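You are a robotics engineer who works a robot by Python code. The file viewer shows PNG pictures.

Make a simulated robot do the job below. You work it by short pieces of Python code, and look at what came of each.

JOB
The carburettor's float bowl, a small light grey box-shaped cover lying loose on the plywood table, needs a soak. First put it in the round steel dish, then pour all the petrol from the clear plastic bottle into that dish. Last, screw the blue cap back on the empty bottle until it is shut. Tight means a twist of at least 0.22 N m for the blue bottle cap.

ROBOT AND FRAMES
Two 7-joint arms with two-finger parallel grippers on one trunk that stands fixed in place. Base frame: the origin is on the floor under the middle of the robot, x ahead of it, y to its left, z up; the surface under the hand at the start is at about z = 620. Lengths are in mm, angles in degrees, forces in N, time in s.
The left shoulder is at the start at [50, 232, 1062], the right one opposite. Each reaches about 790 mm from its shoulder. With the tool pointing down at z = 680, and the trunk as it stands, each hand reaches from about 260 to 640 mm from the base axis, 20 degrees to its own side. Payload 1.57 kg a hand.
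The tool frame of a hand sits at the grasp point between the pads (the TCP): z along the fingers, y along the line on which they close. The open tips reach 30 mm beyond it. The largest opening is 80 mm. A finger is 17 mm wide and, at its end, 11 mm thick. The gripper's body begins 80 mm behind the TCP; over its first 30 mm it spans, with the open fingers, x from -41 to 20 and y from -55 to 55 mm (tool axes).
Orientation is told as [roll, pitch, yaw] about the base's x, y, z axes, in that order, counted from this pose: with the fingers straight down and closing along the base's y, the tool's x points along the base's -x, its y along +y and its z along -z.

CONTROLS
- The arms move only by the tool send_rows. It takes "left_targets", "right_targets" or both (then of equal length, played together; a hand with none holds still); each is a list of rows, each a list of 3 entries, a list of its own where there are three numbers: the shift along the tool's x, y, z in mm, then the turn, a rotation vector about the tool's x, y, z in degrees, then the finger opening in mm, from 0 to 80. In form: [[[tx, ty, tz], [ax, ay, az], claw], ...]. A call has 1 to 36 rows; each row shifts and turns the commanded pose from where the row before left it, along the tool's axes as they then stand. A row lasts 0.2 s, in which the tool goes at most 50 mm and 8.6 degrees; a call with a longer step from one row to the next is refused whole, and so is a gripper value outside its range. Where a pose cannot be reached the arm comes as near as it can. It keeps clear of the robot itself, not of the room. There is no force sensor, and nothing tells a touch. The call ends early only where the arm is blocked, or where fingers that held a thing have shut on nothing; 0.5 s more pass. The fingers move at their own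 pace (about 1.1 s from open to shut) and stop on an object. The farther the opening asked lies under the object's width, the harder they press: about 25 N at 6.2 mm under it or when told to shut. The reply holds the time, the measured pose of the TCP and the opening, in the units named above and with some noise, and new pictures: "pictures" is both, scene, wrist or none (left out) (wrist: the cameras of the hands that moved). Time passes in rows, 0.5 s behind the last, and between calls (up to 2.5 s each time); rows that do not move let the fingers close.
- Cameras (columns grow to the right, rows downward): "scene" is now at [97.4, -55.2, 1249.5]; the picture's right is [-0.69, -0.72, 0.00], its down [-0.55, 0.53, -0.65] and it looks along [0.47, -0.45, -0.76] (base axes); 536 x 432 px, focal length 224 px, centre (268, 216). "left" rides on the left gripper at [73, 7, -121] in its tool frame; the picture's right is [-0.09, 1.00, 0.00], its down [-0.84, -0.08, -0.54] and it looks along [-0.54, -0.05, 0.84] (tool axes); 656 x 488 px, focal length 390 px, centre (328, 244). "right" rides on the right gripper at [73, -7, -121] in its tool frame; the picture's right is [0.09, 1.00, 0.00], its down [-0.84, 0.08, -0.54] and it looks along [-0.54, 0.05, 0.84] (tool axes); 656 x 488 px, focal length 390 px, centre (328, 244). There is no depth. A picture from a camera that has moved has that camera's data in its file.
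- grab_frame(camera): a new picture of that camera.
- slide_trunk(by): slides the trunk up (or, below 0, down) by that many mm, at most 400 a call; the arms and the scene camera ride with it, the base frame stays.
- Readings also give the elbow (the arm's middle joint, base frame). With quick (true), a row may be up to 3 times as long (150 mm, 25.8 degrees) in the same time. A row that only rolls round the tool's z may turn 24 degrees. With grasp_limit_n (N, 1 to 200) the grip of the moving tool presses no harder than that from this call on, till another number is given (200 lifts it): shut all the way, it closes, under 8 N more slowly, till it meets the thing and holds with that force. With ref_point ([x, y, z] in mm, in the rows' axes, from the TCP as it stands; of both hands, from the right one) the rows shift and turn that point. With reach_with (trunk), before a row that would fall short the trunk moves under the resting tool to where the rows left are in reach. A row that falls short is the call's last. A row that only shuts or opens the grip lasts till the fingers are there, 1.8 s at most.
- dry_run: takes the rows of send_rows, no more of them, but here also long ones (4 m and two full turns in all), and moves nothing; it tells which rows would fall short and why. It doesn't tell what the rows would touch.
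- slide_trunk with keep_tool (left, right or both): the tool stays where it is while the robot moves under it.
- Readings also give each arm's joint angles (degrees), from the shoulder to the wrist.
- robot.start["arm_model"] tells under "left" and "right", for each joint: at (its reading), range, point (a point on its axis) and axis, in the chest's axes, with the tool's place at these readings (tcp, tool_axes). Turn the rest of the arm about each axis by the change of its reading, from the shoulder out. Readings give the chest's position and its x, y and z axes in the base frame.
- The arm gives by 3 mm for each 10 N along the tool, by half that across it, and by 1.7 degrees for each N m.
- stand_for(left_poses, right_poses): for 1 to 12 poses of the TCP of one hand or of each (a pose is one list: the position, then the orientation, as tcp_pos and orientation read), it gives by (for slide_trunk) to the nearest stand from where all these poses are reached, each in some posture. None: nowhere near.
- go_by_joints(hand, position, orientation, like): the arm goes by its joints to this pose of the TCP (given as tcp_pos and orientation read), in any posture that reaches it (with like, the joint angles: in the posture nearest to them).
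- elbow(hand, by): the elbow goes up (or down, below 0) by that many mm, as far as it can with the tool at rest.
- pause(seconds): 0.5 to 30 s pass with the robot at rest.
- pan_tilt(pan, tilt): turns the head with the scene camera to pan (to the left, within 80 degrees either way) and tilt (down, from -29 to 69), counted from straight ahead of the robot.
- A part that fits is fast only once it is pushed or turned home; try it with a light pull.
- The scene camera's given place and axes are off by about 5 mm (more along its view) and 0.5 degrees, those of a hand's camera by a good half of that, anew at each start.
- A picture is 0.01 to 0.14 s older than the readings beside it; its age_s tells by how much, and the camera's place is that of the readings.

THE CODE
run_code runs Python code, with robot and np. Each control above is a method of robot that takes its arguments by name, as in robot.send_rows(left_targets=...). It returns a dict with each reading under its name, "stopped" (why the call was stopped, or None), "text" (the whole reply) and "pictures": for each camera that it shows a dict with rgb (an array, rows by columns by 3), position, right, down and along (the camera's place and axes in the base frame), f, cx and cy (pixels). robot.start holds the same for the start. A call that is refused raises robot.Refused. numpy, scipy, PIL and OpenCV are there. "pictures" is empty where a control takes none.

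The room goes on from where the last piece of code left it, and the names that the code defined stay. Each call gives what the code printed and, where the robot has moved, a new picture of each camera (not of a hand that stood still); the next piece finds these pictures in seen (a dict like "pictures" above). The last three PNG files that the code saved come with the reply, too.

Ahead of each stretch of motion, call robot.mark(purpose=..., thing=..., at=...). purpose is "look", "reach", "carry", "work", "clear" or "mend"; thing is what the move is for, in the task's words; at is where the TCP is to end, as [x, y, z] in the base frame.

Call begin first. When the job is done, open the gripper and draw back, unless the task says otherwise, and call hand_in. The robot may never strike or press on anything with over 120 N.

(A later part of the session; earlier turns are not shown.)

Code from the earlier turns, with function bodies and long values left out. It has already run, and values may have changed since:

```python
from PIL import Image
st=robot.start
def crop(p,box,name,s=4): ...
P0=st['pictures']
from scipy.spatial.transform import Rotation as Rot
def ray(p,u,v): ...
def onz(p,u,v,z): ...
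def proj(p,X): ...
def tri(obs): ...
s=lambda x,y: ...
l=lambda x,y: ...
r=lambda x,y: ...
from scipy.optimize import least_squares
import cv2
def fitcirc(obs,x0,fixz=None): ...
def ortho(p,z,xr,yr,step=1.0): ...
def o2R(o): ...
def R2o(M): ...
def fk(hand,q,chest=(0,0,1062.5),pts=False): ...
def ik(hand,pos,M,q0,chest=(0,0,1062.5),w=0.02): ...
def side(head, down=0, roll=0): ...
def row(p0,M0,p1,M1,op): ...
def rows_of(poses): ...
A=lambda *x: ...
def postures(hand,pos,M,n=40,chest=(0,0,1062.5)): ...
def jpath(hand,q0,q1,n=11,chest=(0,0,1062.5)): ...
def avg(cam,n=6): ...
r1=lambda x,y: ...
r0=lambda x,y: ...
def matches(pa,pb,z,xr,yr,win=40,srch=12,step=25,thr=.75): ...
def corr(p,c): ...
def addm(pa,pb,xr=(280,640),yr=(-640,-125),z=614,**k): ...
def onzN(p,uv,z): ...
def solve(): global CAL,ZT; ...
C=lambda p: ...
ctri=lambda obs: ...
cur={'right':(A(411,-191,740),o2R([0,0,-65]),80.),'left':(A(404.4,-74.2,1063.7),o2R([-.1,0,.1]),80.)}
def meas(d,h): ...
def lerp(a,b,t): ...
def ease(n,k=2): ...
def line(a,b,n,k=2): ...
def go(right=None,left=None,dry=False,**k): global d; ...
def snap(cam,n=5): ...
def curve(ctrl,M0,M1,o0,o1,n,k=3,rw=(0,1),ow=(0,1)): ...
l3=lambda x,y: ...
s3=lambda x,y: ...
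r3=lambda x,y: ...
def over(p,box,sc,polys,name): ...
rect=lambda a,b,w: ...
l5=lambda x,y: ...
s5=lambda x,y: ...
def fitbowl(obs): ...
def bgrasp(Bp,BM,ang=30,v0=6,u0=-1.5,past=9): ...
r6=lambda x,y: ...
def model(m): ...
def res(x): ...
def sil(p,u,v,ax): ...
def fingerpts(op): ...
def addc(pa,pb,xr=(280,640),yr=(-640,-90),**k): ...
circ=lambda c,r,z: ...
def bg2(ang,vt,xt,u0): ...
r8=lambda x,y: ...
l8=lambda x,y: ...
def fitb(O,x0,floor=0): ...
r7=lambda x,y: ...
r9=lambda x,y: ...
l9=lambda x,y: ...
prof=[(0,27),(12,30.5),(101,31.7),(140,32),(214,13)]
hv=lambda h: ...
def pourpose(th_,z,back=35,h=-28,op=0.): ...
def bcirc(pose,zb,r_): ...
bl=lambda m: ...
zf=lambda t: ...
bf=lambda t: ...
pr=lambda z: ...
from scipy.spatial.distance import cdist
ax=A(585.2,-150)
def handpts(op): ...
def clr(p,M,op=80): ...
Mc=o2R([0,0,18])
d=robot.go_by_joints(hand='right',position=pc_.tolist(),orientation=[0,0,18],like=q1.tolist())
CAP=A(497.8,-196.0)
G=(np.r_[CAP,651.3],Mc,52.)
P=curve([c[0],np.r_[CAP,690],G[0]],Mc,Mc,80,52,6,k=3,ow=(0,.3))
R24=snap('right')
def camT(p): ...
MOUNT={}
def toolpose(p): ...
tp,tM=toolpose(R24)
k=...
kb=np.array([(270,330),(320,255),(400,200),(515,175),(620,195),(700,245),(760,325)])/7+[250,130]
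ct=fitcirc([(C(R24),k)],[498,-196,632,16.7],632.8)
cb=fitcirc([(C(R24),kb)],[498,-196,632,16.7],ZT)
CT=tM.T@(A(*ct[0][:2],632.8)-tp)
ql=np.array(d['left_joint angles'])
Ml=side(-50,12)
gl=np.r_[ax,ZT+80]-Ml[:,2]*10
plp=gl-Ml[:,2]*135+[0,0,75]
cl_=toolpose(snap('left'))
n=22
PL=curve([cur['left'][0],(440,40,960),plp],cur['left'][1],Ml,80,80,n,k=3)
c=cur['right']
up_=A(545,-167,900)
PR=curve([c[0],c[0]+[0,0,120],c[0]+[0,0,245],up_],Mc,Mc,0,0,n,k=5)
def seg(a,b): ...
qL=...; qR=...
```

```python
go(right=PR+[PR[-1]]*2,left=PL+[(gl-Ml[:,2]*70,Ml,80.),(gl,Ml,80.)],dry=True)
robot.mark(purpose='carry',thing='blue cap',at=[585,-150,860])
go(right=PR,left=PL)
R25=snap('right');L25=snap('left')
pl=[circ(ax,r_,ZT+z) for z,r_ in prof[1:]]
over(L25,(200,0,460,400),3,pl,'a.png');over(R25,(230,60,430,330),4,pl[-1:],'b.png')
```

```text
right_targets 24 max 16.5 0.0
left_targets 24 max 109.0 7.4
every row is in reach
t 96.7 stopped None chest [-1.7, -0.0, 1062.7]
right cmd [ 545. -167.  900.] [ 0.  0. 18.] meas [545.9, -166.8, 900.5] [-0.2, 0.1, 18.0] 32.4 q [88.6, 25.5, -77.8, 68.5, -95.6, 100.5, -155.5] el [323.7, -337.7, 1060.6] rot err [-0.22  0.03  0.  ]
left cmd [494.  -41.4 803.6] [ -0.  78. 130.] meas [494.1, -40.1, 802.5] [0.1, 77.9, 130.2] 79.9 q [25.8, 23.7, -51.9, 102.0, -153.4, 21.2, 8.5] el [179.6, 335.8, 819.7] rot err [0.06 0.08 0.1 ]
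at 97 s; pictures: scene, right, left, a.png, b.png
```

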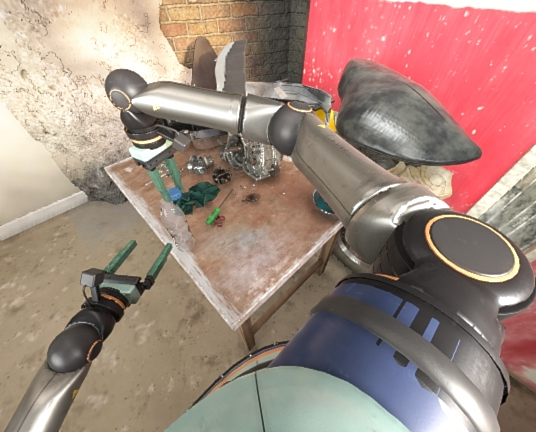

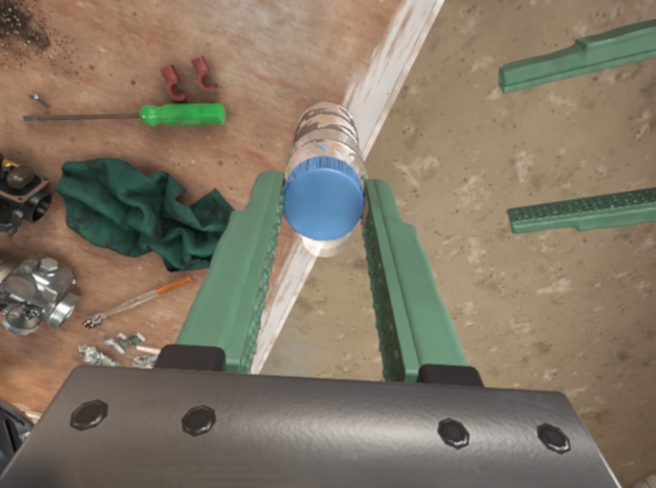

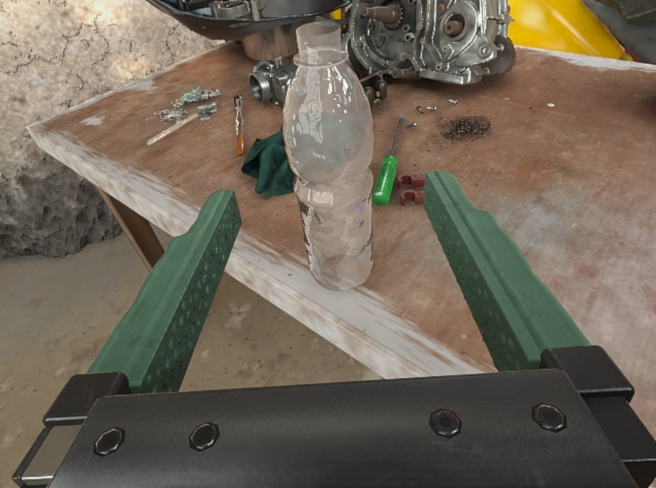

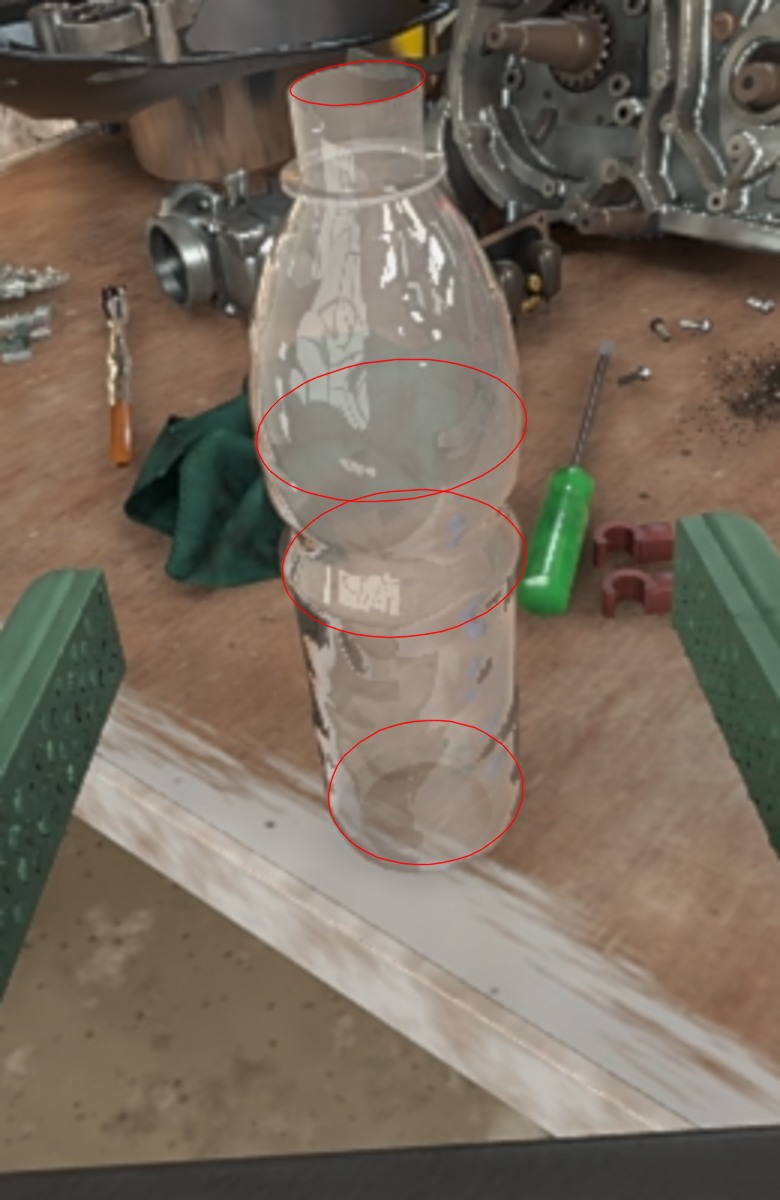

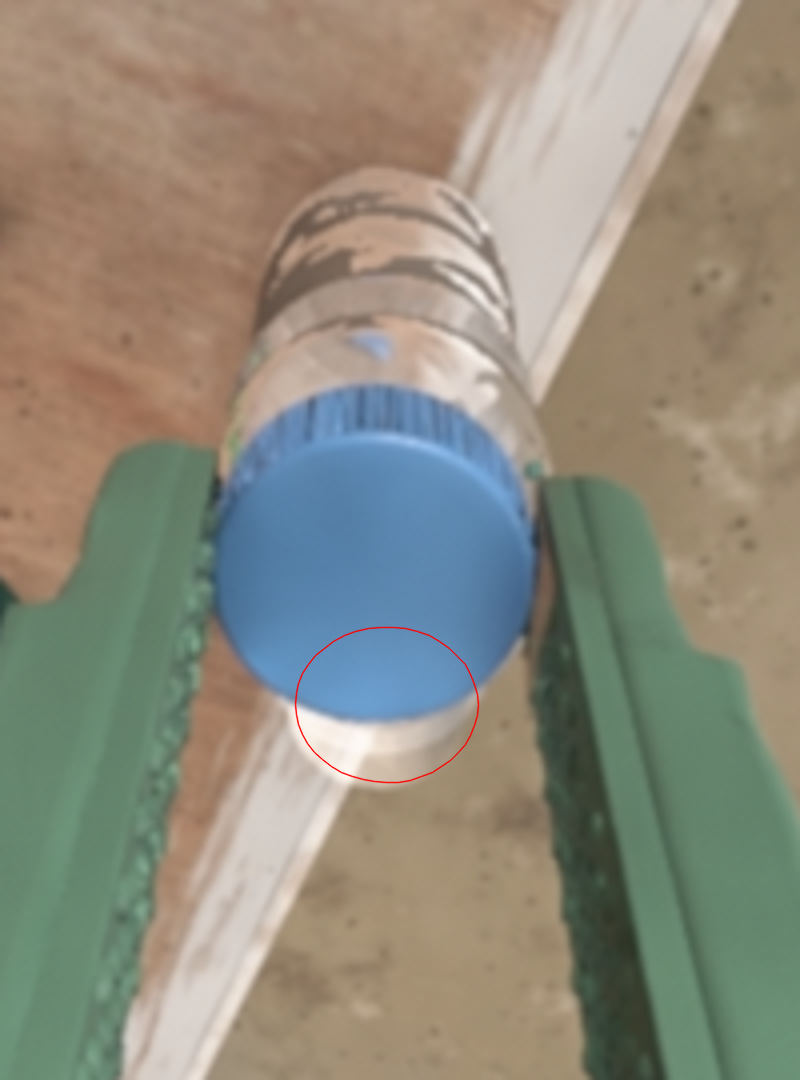

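```python
ax=A(585.8,-150.3);ZM=832.5
gl=np.r_[ax,ZT+80]-Ml[:,2]*10
c=cur['left']
PL=curve([c[0],gl-Ml[:,2]*70,gl],Ml,Ml,80,80,11,k=4)
c=cur['right'];T=(np.r_[ax,0]-Mc@A(CT[0],CT[1],0)+[0,0,897],Mc,0.)
PR=line(c,T,11,3)
go(right=PR,left=PL,dry=True)
robot.mark(purpose='reach',thing='clear plastic bottle',at=gl.round(0).tolist())
go(right=PR,left=PL)
R26=snap('right');L26=snap('left')
tl=toolpose(L26);print(tl[0].round(1),'bottle in left tool',(tl[1].T@(np.r_[ax,ZT+80]-tl[0])).round(1))
pl=[circ(ax,r_,ZT+z) for z,r_ in prof[1:]]
over(L26,(190,0,470,400),3,pl,'a.png');over(R26,(230,10,430,260),4,pl[-1:],'b.png')
```

```text
right_targets 11 max 5.4 0.0
left_targets 11 max 24.5 0.0
every row is in reach
t 102.4 stopped None chest [0.6, -0.6, 1062.2]
right cmd [ 585.2 -150.9  897. ] [ 0.  0. 18.] meas [584.2, -150.4, 896.8] [-0.2, 0.1, 18.0] 32.4 q [90.3, 15.2, -79.0, 49.5, -97.2, 98.7, -164.3] el [339.4, -291.3, 1069.4] rot err [-0.22  0.03  0.  ]
left cmd [ 579.5 -142.8  700.5] [ -0.  78. 130.] meas [579.5, -143.7, 700.5] [0.7, 78.0, 130.8] 79.9 q [46.7, -2.4, -78.4, 43.2, -133.7, -10.3, 3.5] el [268.5, 199.8, 864.4] rot err [-0.09  0.11  0.12]
[ 578.2 -144.8  699.3] bottle in left tool [ 1.1 -2.2  9.1]
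at 103 s; pictures: scene, right, left, a.png, b.png
```

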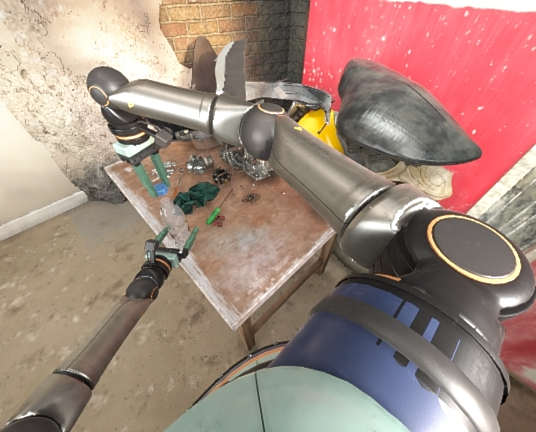

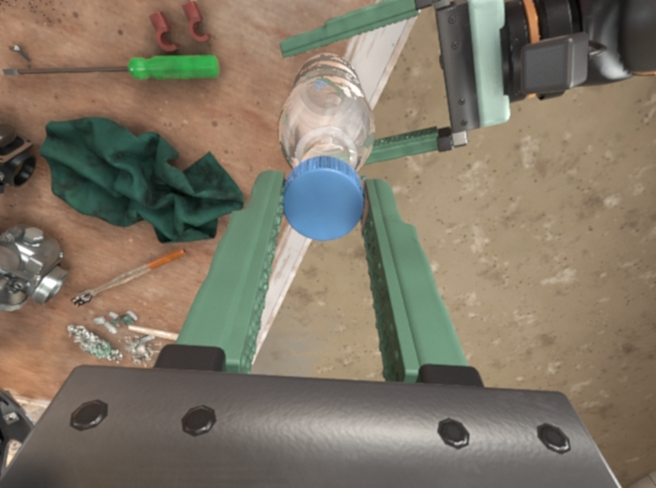

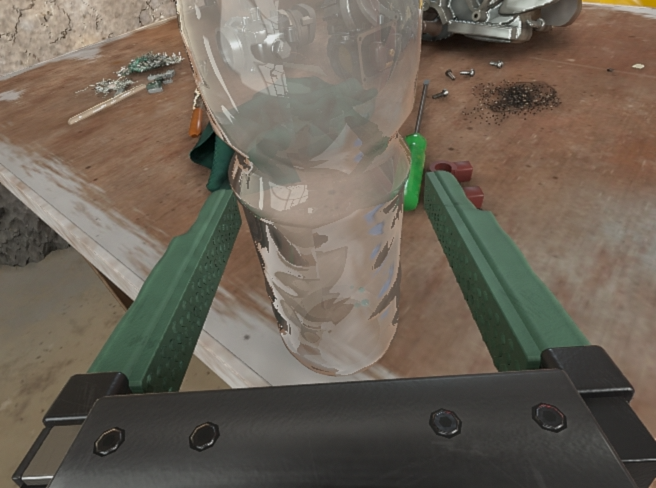

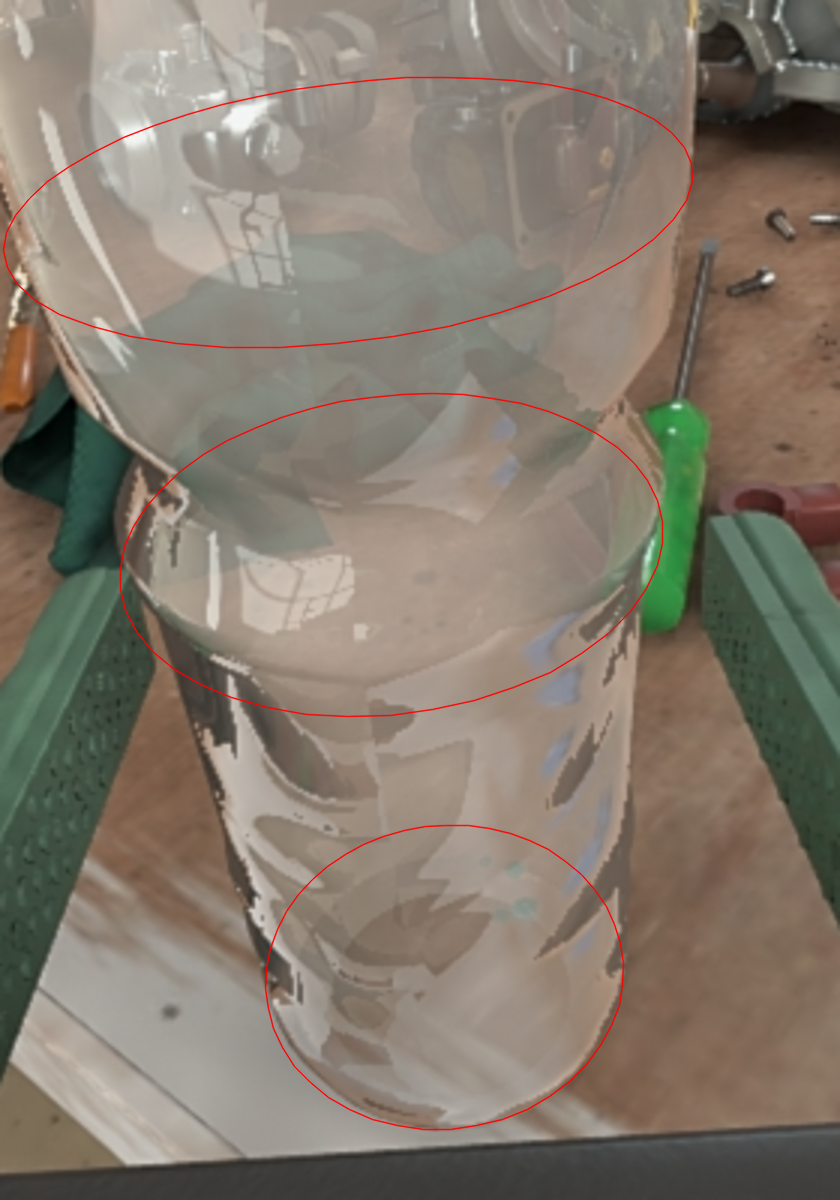

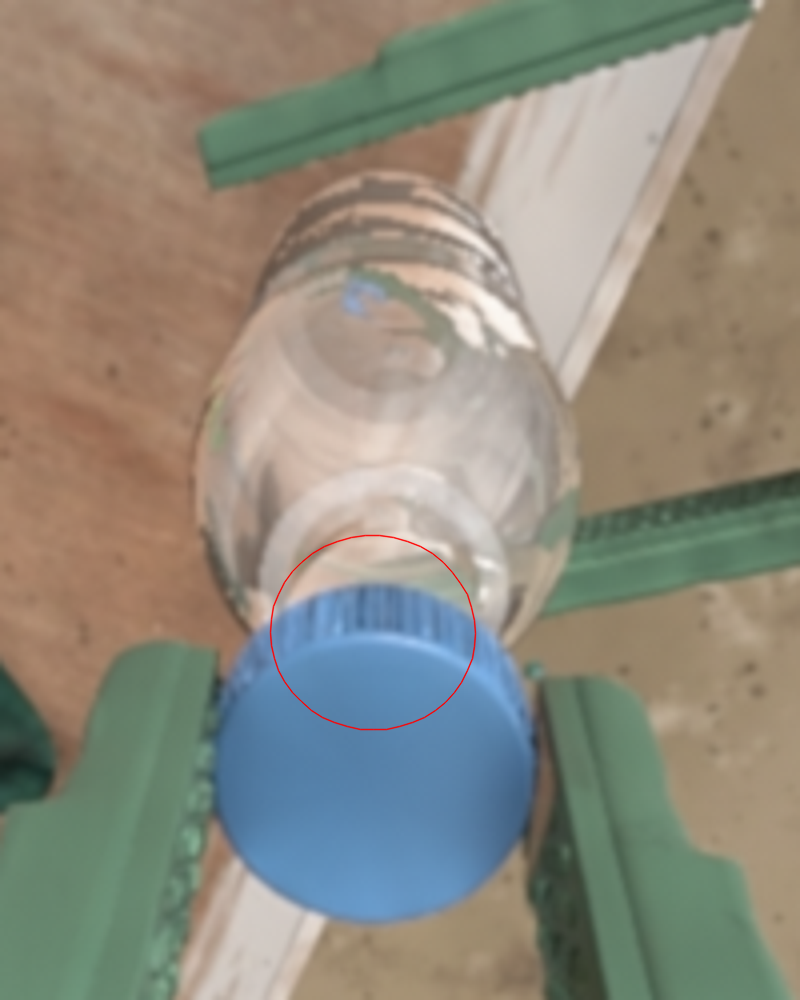

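```python
c=cur['left'];T=(c[0]+Ml@A(0,-1.8,0),Ml,80.)
go(left=[(T[0],Ml,72.),(T[0],Ml,0.)],grasp_limit_n=20)
L27=snap('left');R27=snap('right',8);L27=snap('left')
tl=toolpose(L27);print(tl[0].round(1),'bottle in left tool',(tl[1].T@(np.r_[ax,ZT+80]-tl[0])).round(1))
print(toolpose(R27)[0].round(1),d['right_tcp_pos'],d['right_opening'])
over(L27,(160,0,470,400),2,pl,'a.png');over(R27,(260,90,400,200),8,[circ(ax,13.3,ZM),circ(ax,17,ZM-20)],'b.png');crop(R27,(260,90,400,200),'c.png',8)
```

```text
t 106.8 stopped None chest [0.5, -0.6, 1062.2]
left cmd [ 580.9 -141.6  700.5] [ -0.  78. 130.] meas [581.3, -140.0, 700.5] [0.8, 78.0, 131.1] 58.6 q [47.1, -2.2, -79.0, 43.1, -133.6, -10.5, 4.2] el [268.4, 201.8, 866.7] rot err [-0.11  0.13  0.32]
[ 580.3 -141.8  699.7] bottle in left tool [ 0.9  1.4 10.1]
[ 583.6 -150.8  896.7] [584.1, -150.7, 896.8] 32.4
at 108 s; pictures: scene, left, a.png, b.png, c.png
```

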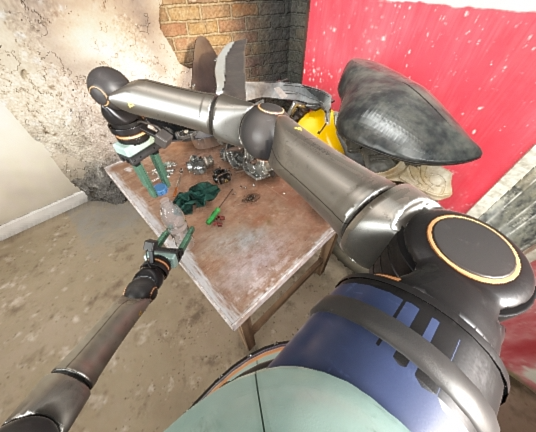

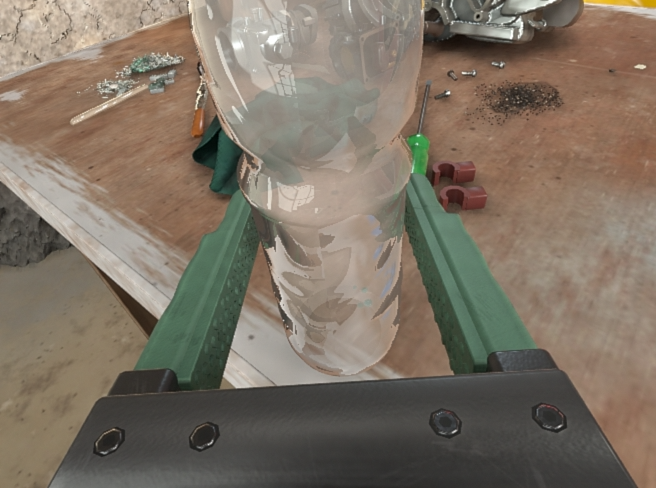

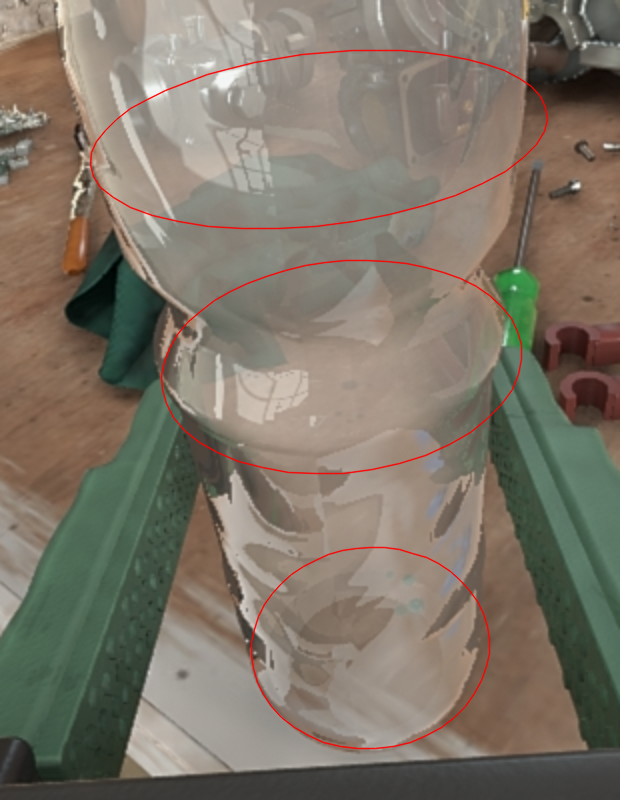

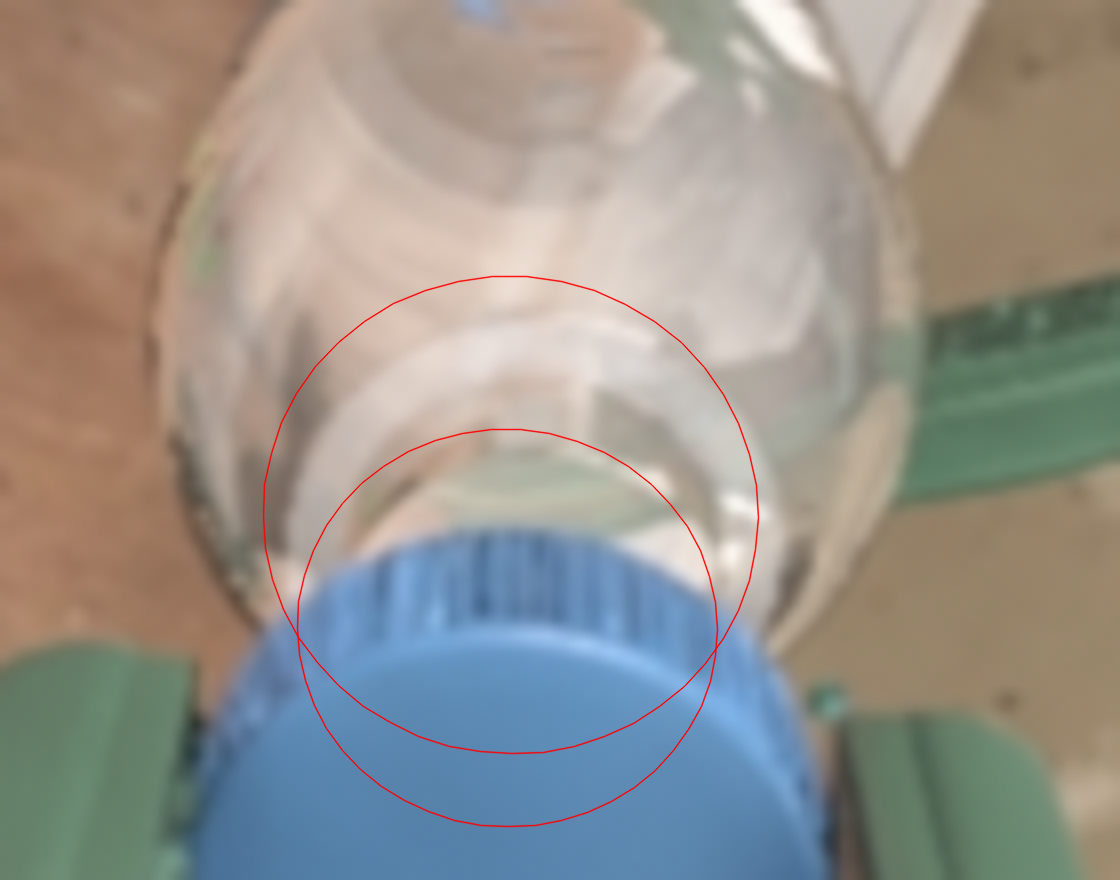

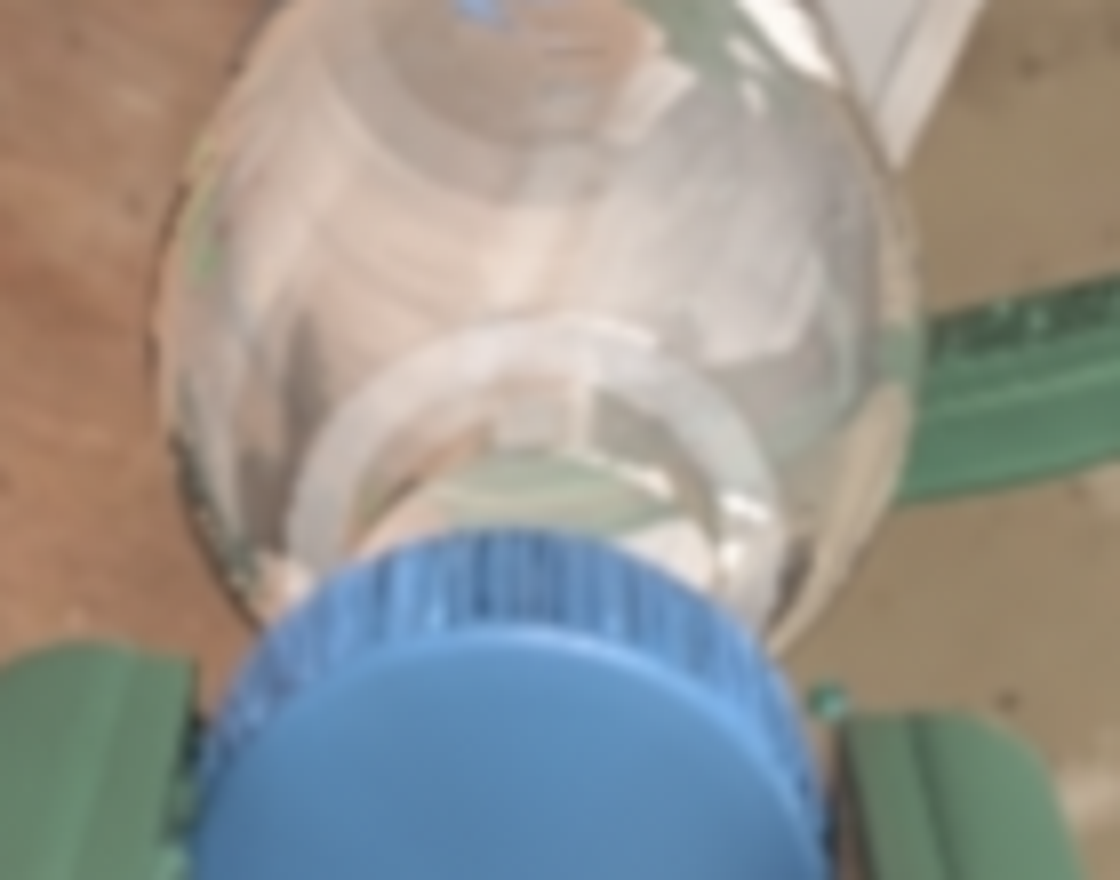

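```python
rg=np.array([(281,180),(295,194),(330,201),(375,198),(420,186),(444,168),(430,155),(295,163)])/3+[200,0]
mo=np.array([(289,92),(305,76),(345,64),(390,61),(420,70)])/3+[200,0]
def fz(p,pts,c,x0):
    thf=np.linspace(0,2*np.pi,720)
    g=least_squares(lambda x:cdist(pts,proj(C(p),np.stack([c[0]+x[1]*np.cos(thf),c[1]+x[1]*np.sin(thf),x[0]+0*thf],1))).min(1),x0,diff_step=1e-4);return g.x.round(1),g.fun.round(1)
print(fz(L25,rg,ax,[813,17]),fz(L25,mo,ax,[832,13]))
zr=fz(L25,rg,ax,[813,17])[0][0]
ring=np.array([(285,550),(298,475),(345,395),(420,340),(520,315),(620,325),(700,375),(755,445),(780,530),(778,590)])/8+[260,90]
mth=np.array([(352,555),(400,500),(470,458),(540,448),(610,462),(680,505),(715,555)])/8+[260,90]
a_=fitcirc([(C(R27),ring)],[587,-148,813,17],zr);b_=fitcirc([(C(R27),mth)],[587,-148,832,13],ZM);print(a_,b_)
tp,tM=toolpose(R27);print('cap bottom centre',(tp+tM@(CT+[0,0,14.3])).round(1))
ring26=np.array([(259,590),(268,540),(300,495),(340,472),(385,464),(430,471),(470,497),(498,540),(508,590)])/4+[230,10]
print(fitcirc([(C(R26),ring26)],[587,-148,813,17],zr),toolpose(R26)[0])
```

```text
(array([815.9,  16.3]), array([1.3, 0.3, 0.2, 0.6, 0.5, 0. , 1.9, 0.4])) (array([832.2,  13.1]), array([0. , 0.3, 0.1, 0.3, 0.1]))
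(array([ 586.4, -148.3,  815. ,   16.9]), np.float64(0.14265129050469108)) (array([ 585.8, -148.4,  832. ,   12.8]), np.float64(0.14806193875375492))
cap bottom centre [ 584.2 -150.3  862.7]
(array([ 585.2, -149.2,  813. ,   16.8]), np.float64(0.18461382572823903)) [ 583.70202953 -150.58234307  896.69302807]
at 108 s; pictures: none, as the robot has not moved
```

```python
MO=A(586.0,-148.3)
c=cur['right'];T=(c[0]+[1.5,1.7,-28.3],Mc,0.)
robot.mark(purpose='carry',thing='blue cap',at=[585,-149,855])
go(right=curve([c[0],c[0]+[1.5,1.7,-12],T[0]],Mc,Mc,0,0,5,k=2),grasp_limit_n=15)
snap('right',3);R28=snap('right',6);tp,tM=toolpose(R28);print(tp.round(1),'cap bottom centre',(tp+tM@(CT+[0,0,14.3])).round(1))
over(R28,(260,120,400,250),8,[circ((586.4,-148.3),16.9,zr)],'a.png')
```

```text
t 109.4 stopped None chest [0.5, -0.6, 1062.2]
right cmd [ 586.7 -149.2  868.7] [ 0.  0. 18.] meas [586.9, -148.9, 867.6] [-0.3, 0.0, 18.0] 32.4 q [87.6, 15.1, -79.9, 49.6, -98.1, 95.8, -164.1] el [336.8, -289.4, 1051.5] rot err [-0.29 -0.09 -0.  ]
[ 586.9 -148.5  867.7] cap bottom centre [ 587.5 -147.9  833.7]
at 110 s; pictures: scene, right, a.png
```

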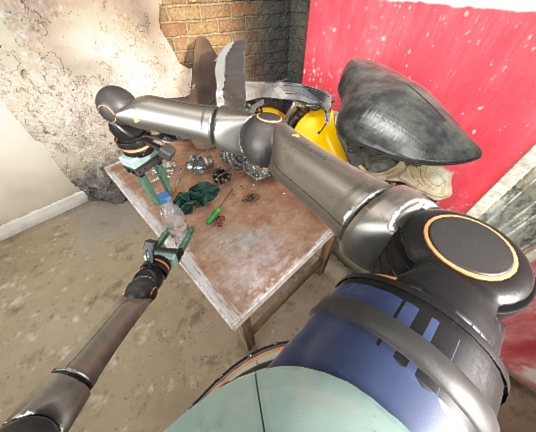

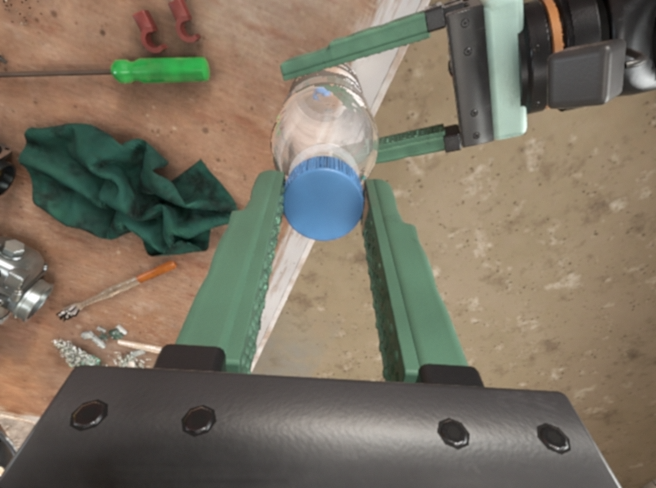

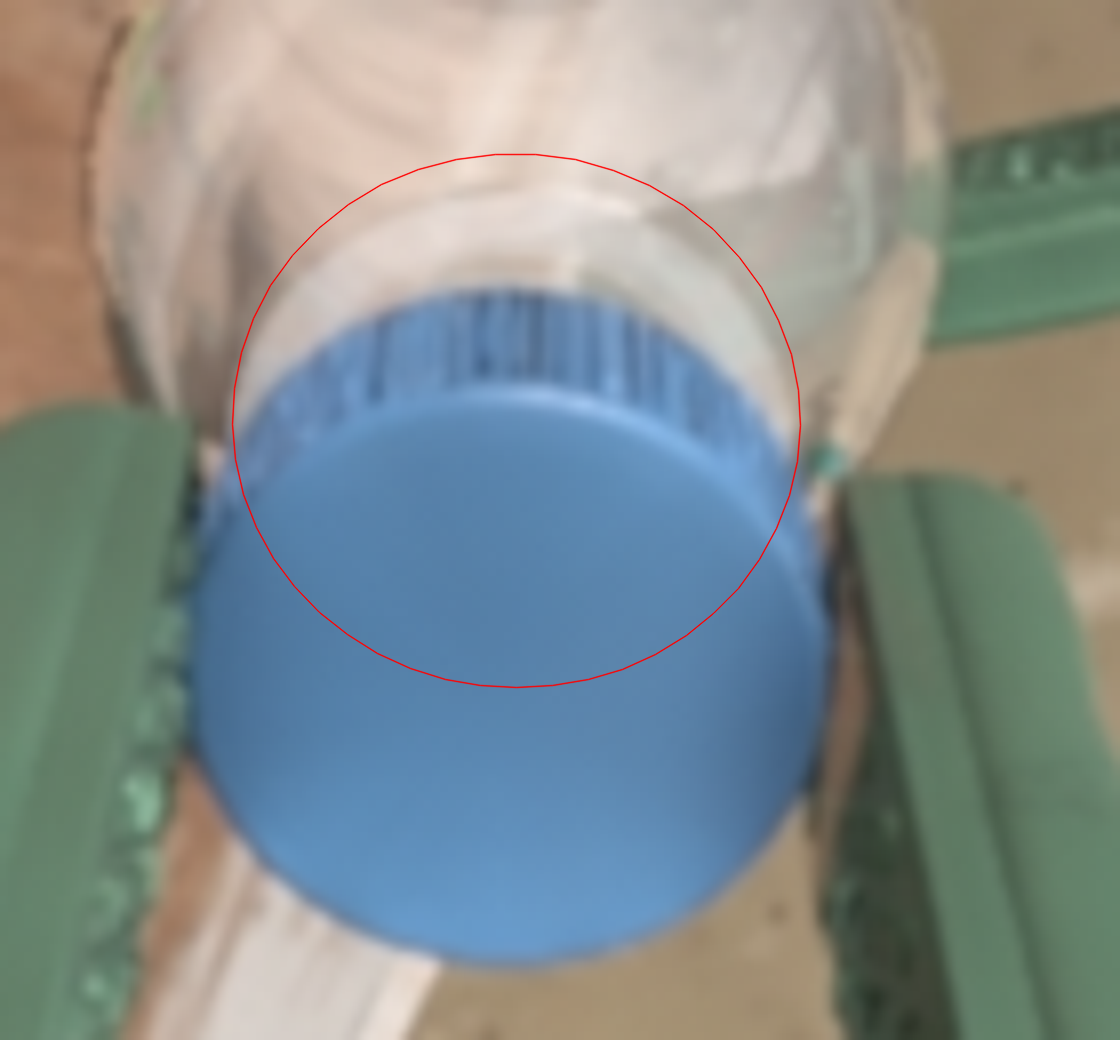

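```python
def drift(pa,pb):
    mm=matches(C(pa),C(pb),ZT,(520,760),(-420,-185),win=30,srch=8,step=15)
    return len(mm),np.median([m[3] for m in mm],0).round(2)
print(drift(R27,R28),drift(R26,R27),drift(R25,R27),drift(R25,R28))
ring28=np.array([(240,400),(270,315),(325,250),(400,205),(490,185),(570,188),(640,212),(710,262),(765,335),(792,420)])/8+[260,120]
for z in(814,816,818):print(z,fitcirc([(C(R28),ring28)],[587,-148,813,17],z),fitcirc([(C(R27),ring)],[587,-148,813,17],z))
L28=snap('left');print(toolpose(L28)[0],np.abs(L28['rgb'].astype(int)-L27['rgb']).mean())
crop(L25,(285,10,360,80),'a.png',12)
```

```text
(12, array([1.76, 0.59])) (12, array([ 0.01, -0.04])) (12, array([-1.6 ,  1.46])) (11, array([0.2, 2.1]))
814 (array([ 588.5, -147.6,  813. ,   16.8]), np.float64(0.11522712712697121)) (array([ 587. , -148. , 1826.8,   17. ]), np.float64(0.14265129119760142))
816 (array([ 587.8, -147.9,  813. ,   16.6]), np.float64(0.11522712294865955)) (array([ 586.4, -148.3, 1826.8,   16.9]), np.float64(0.1426512917216921))
818 (array([ 587. , -148.2,  813. ,   16.4]), np.float64(0.11522712560007468)) (array([ 585.7, -148.6,  813. ,   16.7]), np.float64(0.1426512904984061))
[ 580.3415557  -141.79645554  699.67276461] 2.624890668732507
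at 113 s; pictures: a.png
```

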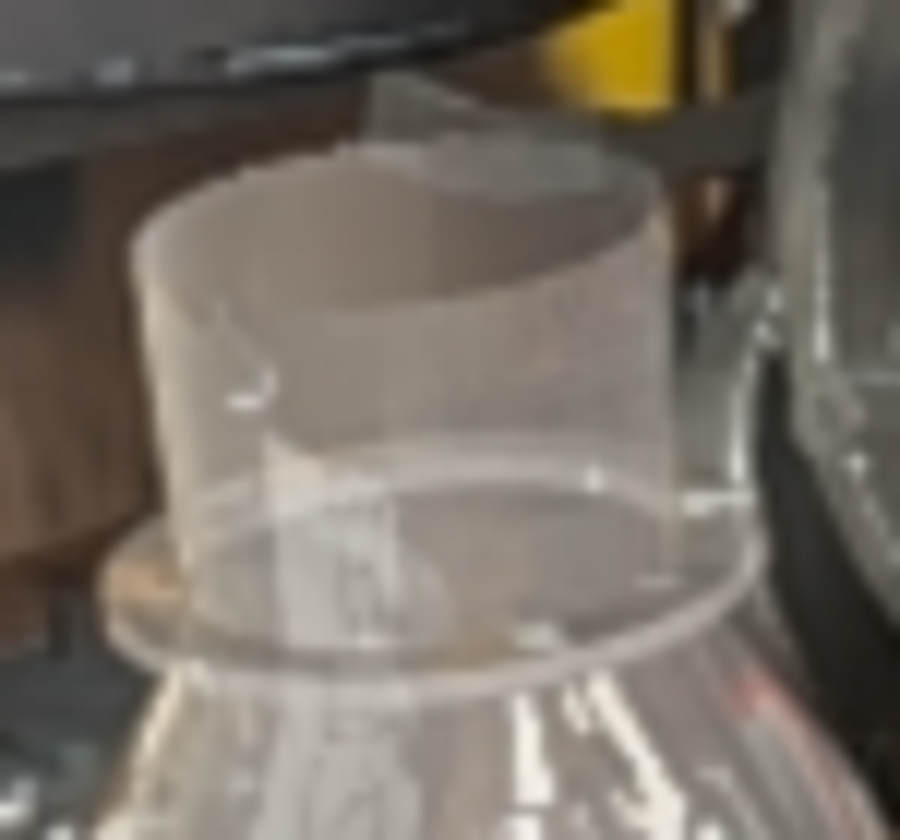

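```python
c=cur['right'];T=(c[0]+[0,0,-11],Mc,0.)
go(right=line(c,T,4))
snap('right',3);R29=snap('right',6);tp,tM=toolpose(R29);print(tp.round(1),'cap bottom centre',(tp+tM@(CT+[0,0,14.3])).round(1),drift(R28,R29),d['left_tcp_pos'])
over(R29,(260,120,400,250),8,[circ((587.8,-147.9),16.6,816)],'a.png')
```

```text
t 116.3 stopped None chest [0.5, -0.6, 1062.2]
right cmd [ 586.7 -149.2  857.7] [ 0.  0. 18.] meas [587.3, -150.2, 857.2] [-0.3, -0.1, 18.0] 32.4 q [86.6, 15.1, -80.3, 49.4, -98.5, 94.6, -164.3] el [340.7, -292.7, 1047.8] rot err [-0.25 -0.19 -0.  ]
[ 586. -149.  857.] cap bottom centre [ 586.6 -148.5  823. ] (12, array([-1.54, -0.73])) [581.3, -140.3, 700.8]
at 117 s; pictures: scene, right, a.png
```

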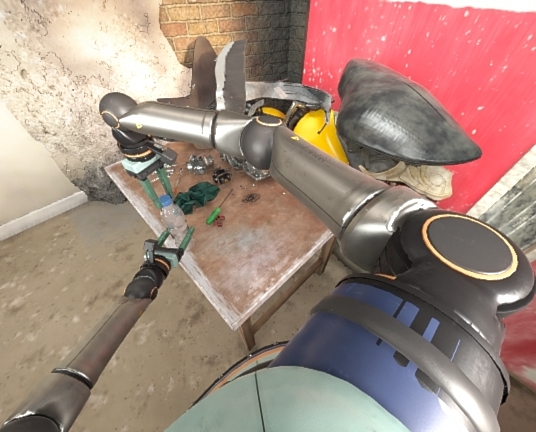

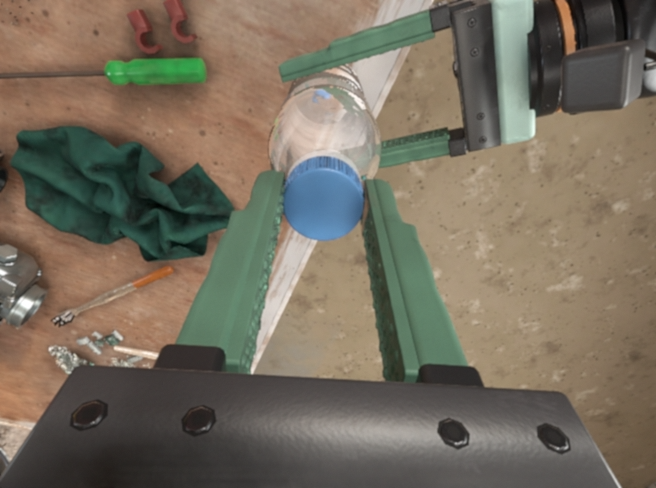

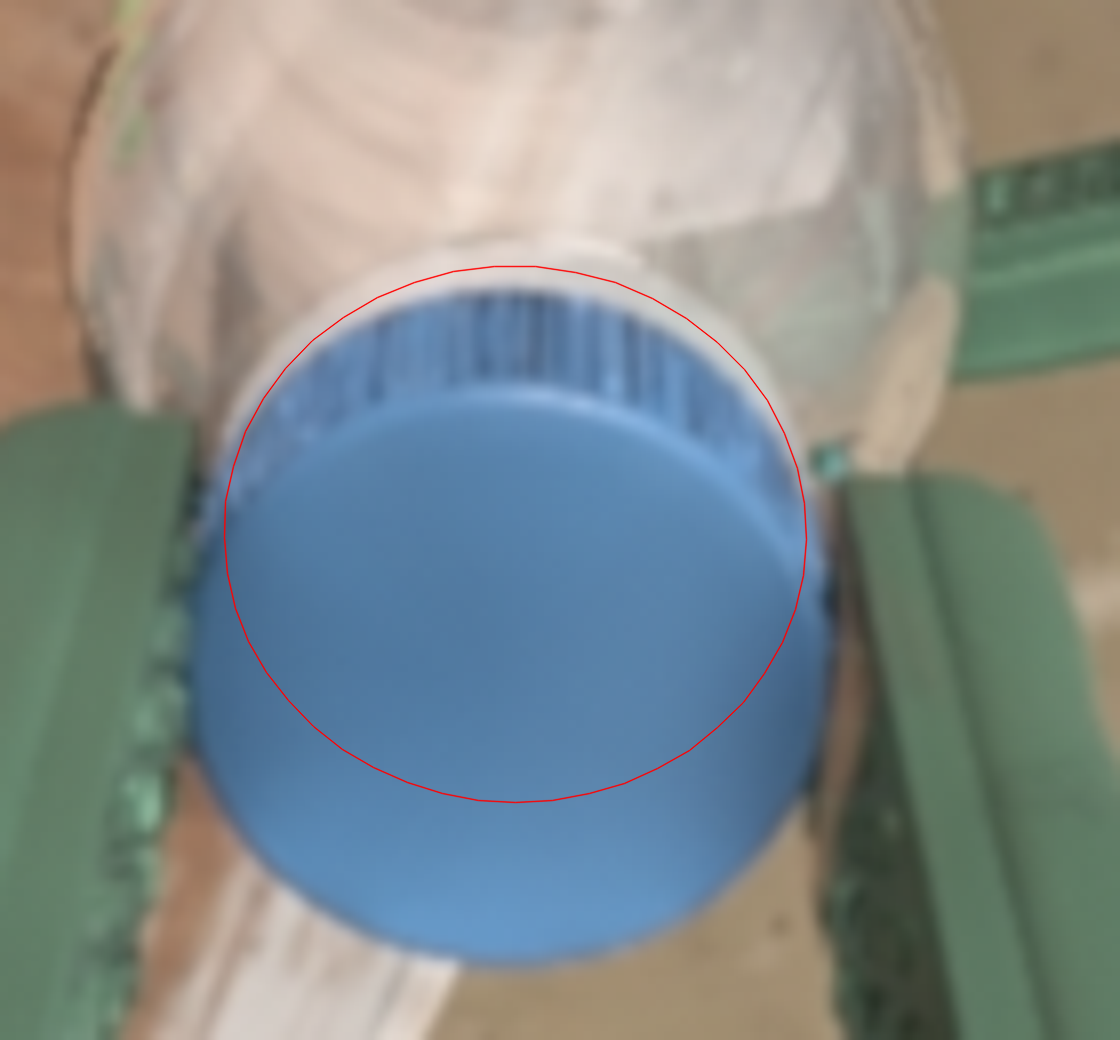

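```python
def gray(p):return cv2.cvtColor(p['rgb'],cv2.COLOR_RGB2GRAY)
def hpg(p):
    g=gray(p).astype(np.float32);g=cv2.GaussianBlur(g,(0,0),1)/(cv2.GaussianBlur(g,(0,0),8)+5);return np.clip((g-1)*300+128,0,255).astype(np.uint8)
def relpose(pa,pb,regions):
    # true pose of pb's camera, given pa's, from features on known planes
    ga,gb_=hpg(pa),hpg(pb);X=[];U=[];Ca=C(pa)
    for poly,z in regions:
        mk=np.zeros(ga.shape,np.uint8);cv2.fillPoly(mk,[np.array(poly,np.int32)],255)
        pts=cv2.goodFeaturesToTrack(ga,120,.01,7,mask=mk)
        q,stt,_=cv2.calcOpticalFlowPyrLK(ga,gb_,pts,None,winSize=(21,21),maxLevel=2);ok=stt[:,0]==1
        X.append(onzN(Ca,pts[ok,0]+.5,z));U.append(q[ok,0]+.5)
    X=np.vstack(X);U=np.vstack(U);tp,tM=toolpose(pa)
    def mv(x):
        Q=Rot.from_rotvec(np.radians(x[3:])).as_matrix();q=dict(Ca);q['position']=tp+x[:3]+Q@(Ca['position']-tp)
        for k in('right','down','along'):q[k]=Q@Ca[k]
        return q
    g=least_squares(lambda x:(proj(mv(x),X)-U).ravel(),np.zeros(6),loss='soft_l1',f_scale=.2)
    return g.x.round(2),np.median(np.abs(g.fun)).round(2)
RREG=[([(10,10),(330,10),(260,50),(240,170),(190,260),(140,330),(10,330)],ZT+4),([(400,200),(645,150),(645,400),(480,350)],0)]
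LREG=[([(40,130),(170,70),(170,200),(130,260),(20,170)],ZT),([(440,50),(645,50),(645,350),(560,330),(470,200)],ZT),([(5,275),(100,275),(140,320),(90,385),(5,440)],0)]
print(relpose(R28,R29,RREG))
L29=snap('left');print('left',relpose(L27,L29,LREG))
c=cur['right'];T=(c[0]+[0,0,-3],Mc,0.)
robot.mark(purpose='work',thing='screw the blue cap on the bottle',at=[586,-149,852])
go(right=line(c,T,2))
snap('right',3);R30=snap('right',6);L30=snap('left');print(toolpose(R30)[0].round(1),relpose(R29,R30,RREG),'left',relpose(L27,L30,LREG))
crop(R30,(260,120,400,250),'a.png',8)
```

```text
(array([ 7.70e-01, -3.80e-01, -1.16e+01,  5.00e-02, -4.00e-02,  1.00e-02]), np.float64(0.08))
left (array([-0.  , -0.2 ,  0.13,  0.11, -0.12, -0.02]), np.float64(0.05))
t 120.3 stopped None chest [0.2, -0.6, 1062.3]
right cmd [ 586.7 -149.2  854.7] [ 0.  0. 18.] meas [587.4, -149.8, 856.9] [-0.2, -0.1, 18.0] 32.4 q [86.5, 15.0, -80.2, 49.2, -98.5, 94.5, -164.4] el [339.0, -288.8, 1048.3] rot err [-0.16 -0.16 -0.  ]
[ 586.3 -148.7  856.7] (array([ 0.3 ,  0.42, -0.24,  0.02, -0.03, -0.01]), np.float64(0.04)) left (array([ 0.02,  0.02, -0.1 ,  0.03, -0.01,  0.01]), np.float64(0.04))
at 121 s; pictures: scene, a.png
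```

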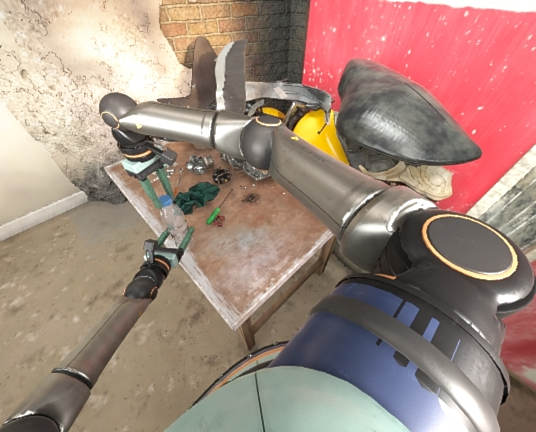

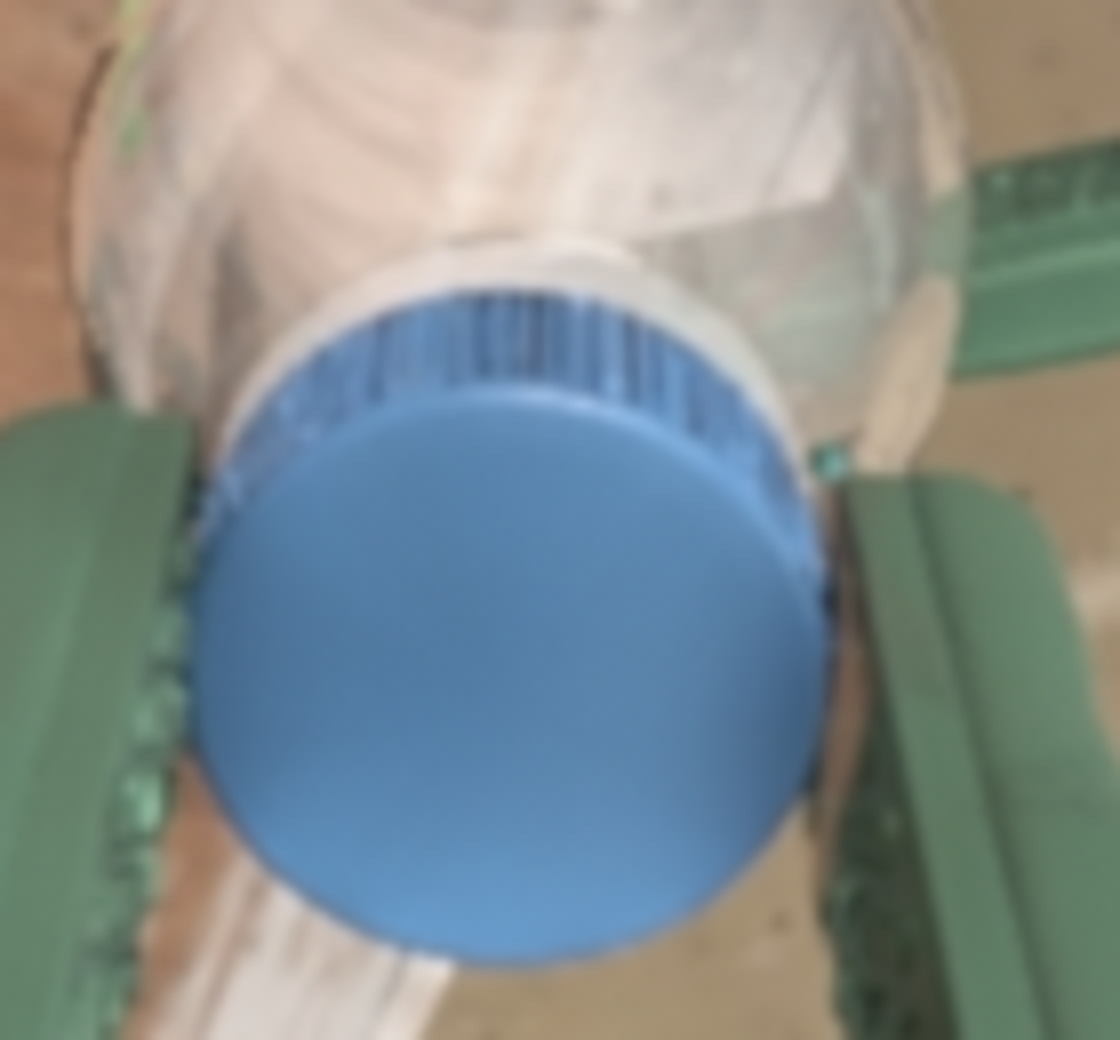

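```python
def screw(steps,pitch=2.4):
    c=cur['right'];o=c[0]+c[1]@A(CT[0],CT[1],0);P=[]
    for a in np.cumsum(steps):
        M=c[1]@Rot.from_euler('z',a,degrees=True).as_matrix();P.append((o-M@A(CT[0],CT[1],0)-[0,0,pitch*a/360],M,0.))
    return P
def chk():
    global Rk,Lk
    snap('right',2);Rk=snap('right',5);Lk=snap('left');tp,tM=toolpose(Rk)
    print('right',tp.round(1),'rot err',np.degrees(Rot.from_matrix(tM@cur['right'][1].T).as_rotvec()).round(2),'left',relpose(L27,Lk,LREG),d['left_tcp_pos'],d['left_joint angles'])
    crop(Rk,(260,120,400,250),'a.png',7)
    Image.fromarray(np.concatenate([L27['rgb'][:400,170:450],Lk['rgb'][:400,170:450]],1)).resize((1120,800)).save('b.png')
np.set_printoptions(suppress=True)
go(right=screw([15]*22),dry=True)
go(right=screw([6,12]+[18]*8+[12,6]));chk()
```

```text
right_targets 22 max 0.2 15.0
every row is in reach
t 126.5 stopped None chest [0.3, -0.6, 1061.8]
right cmd [ 587.9 -148.   853.5] [   0.    0. -162.] meas [588.1, -147.3, 854.0] [0.1, -0.1, -162.1] 32.4 q [83.6, 13.7, -73.3, 48.2, -104.9, 97.2, 14.7] el [340.3, -279.6, 1033.9] rot err [-0.13  0.06 -0.1 ]
right [ 586.9 -148.4  855.2] rot err [-0.16  0.08 -0.  ] left (array([-0.14,  0.46,  0.01, -0.3 ,  0.08, -0.01]), np.float64(0.06)) [581.2, -139.6, 700.5] [47.2, -2.1, -79.2, 43.1, -133.5, -10.8, 4.5]
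at 127 s; pictures: scene, right, a.png, b.png
```

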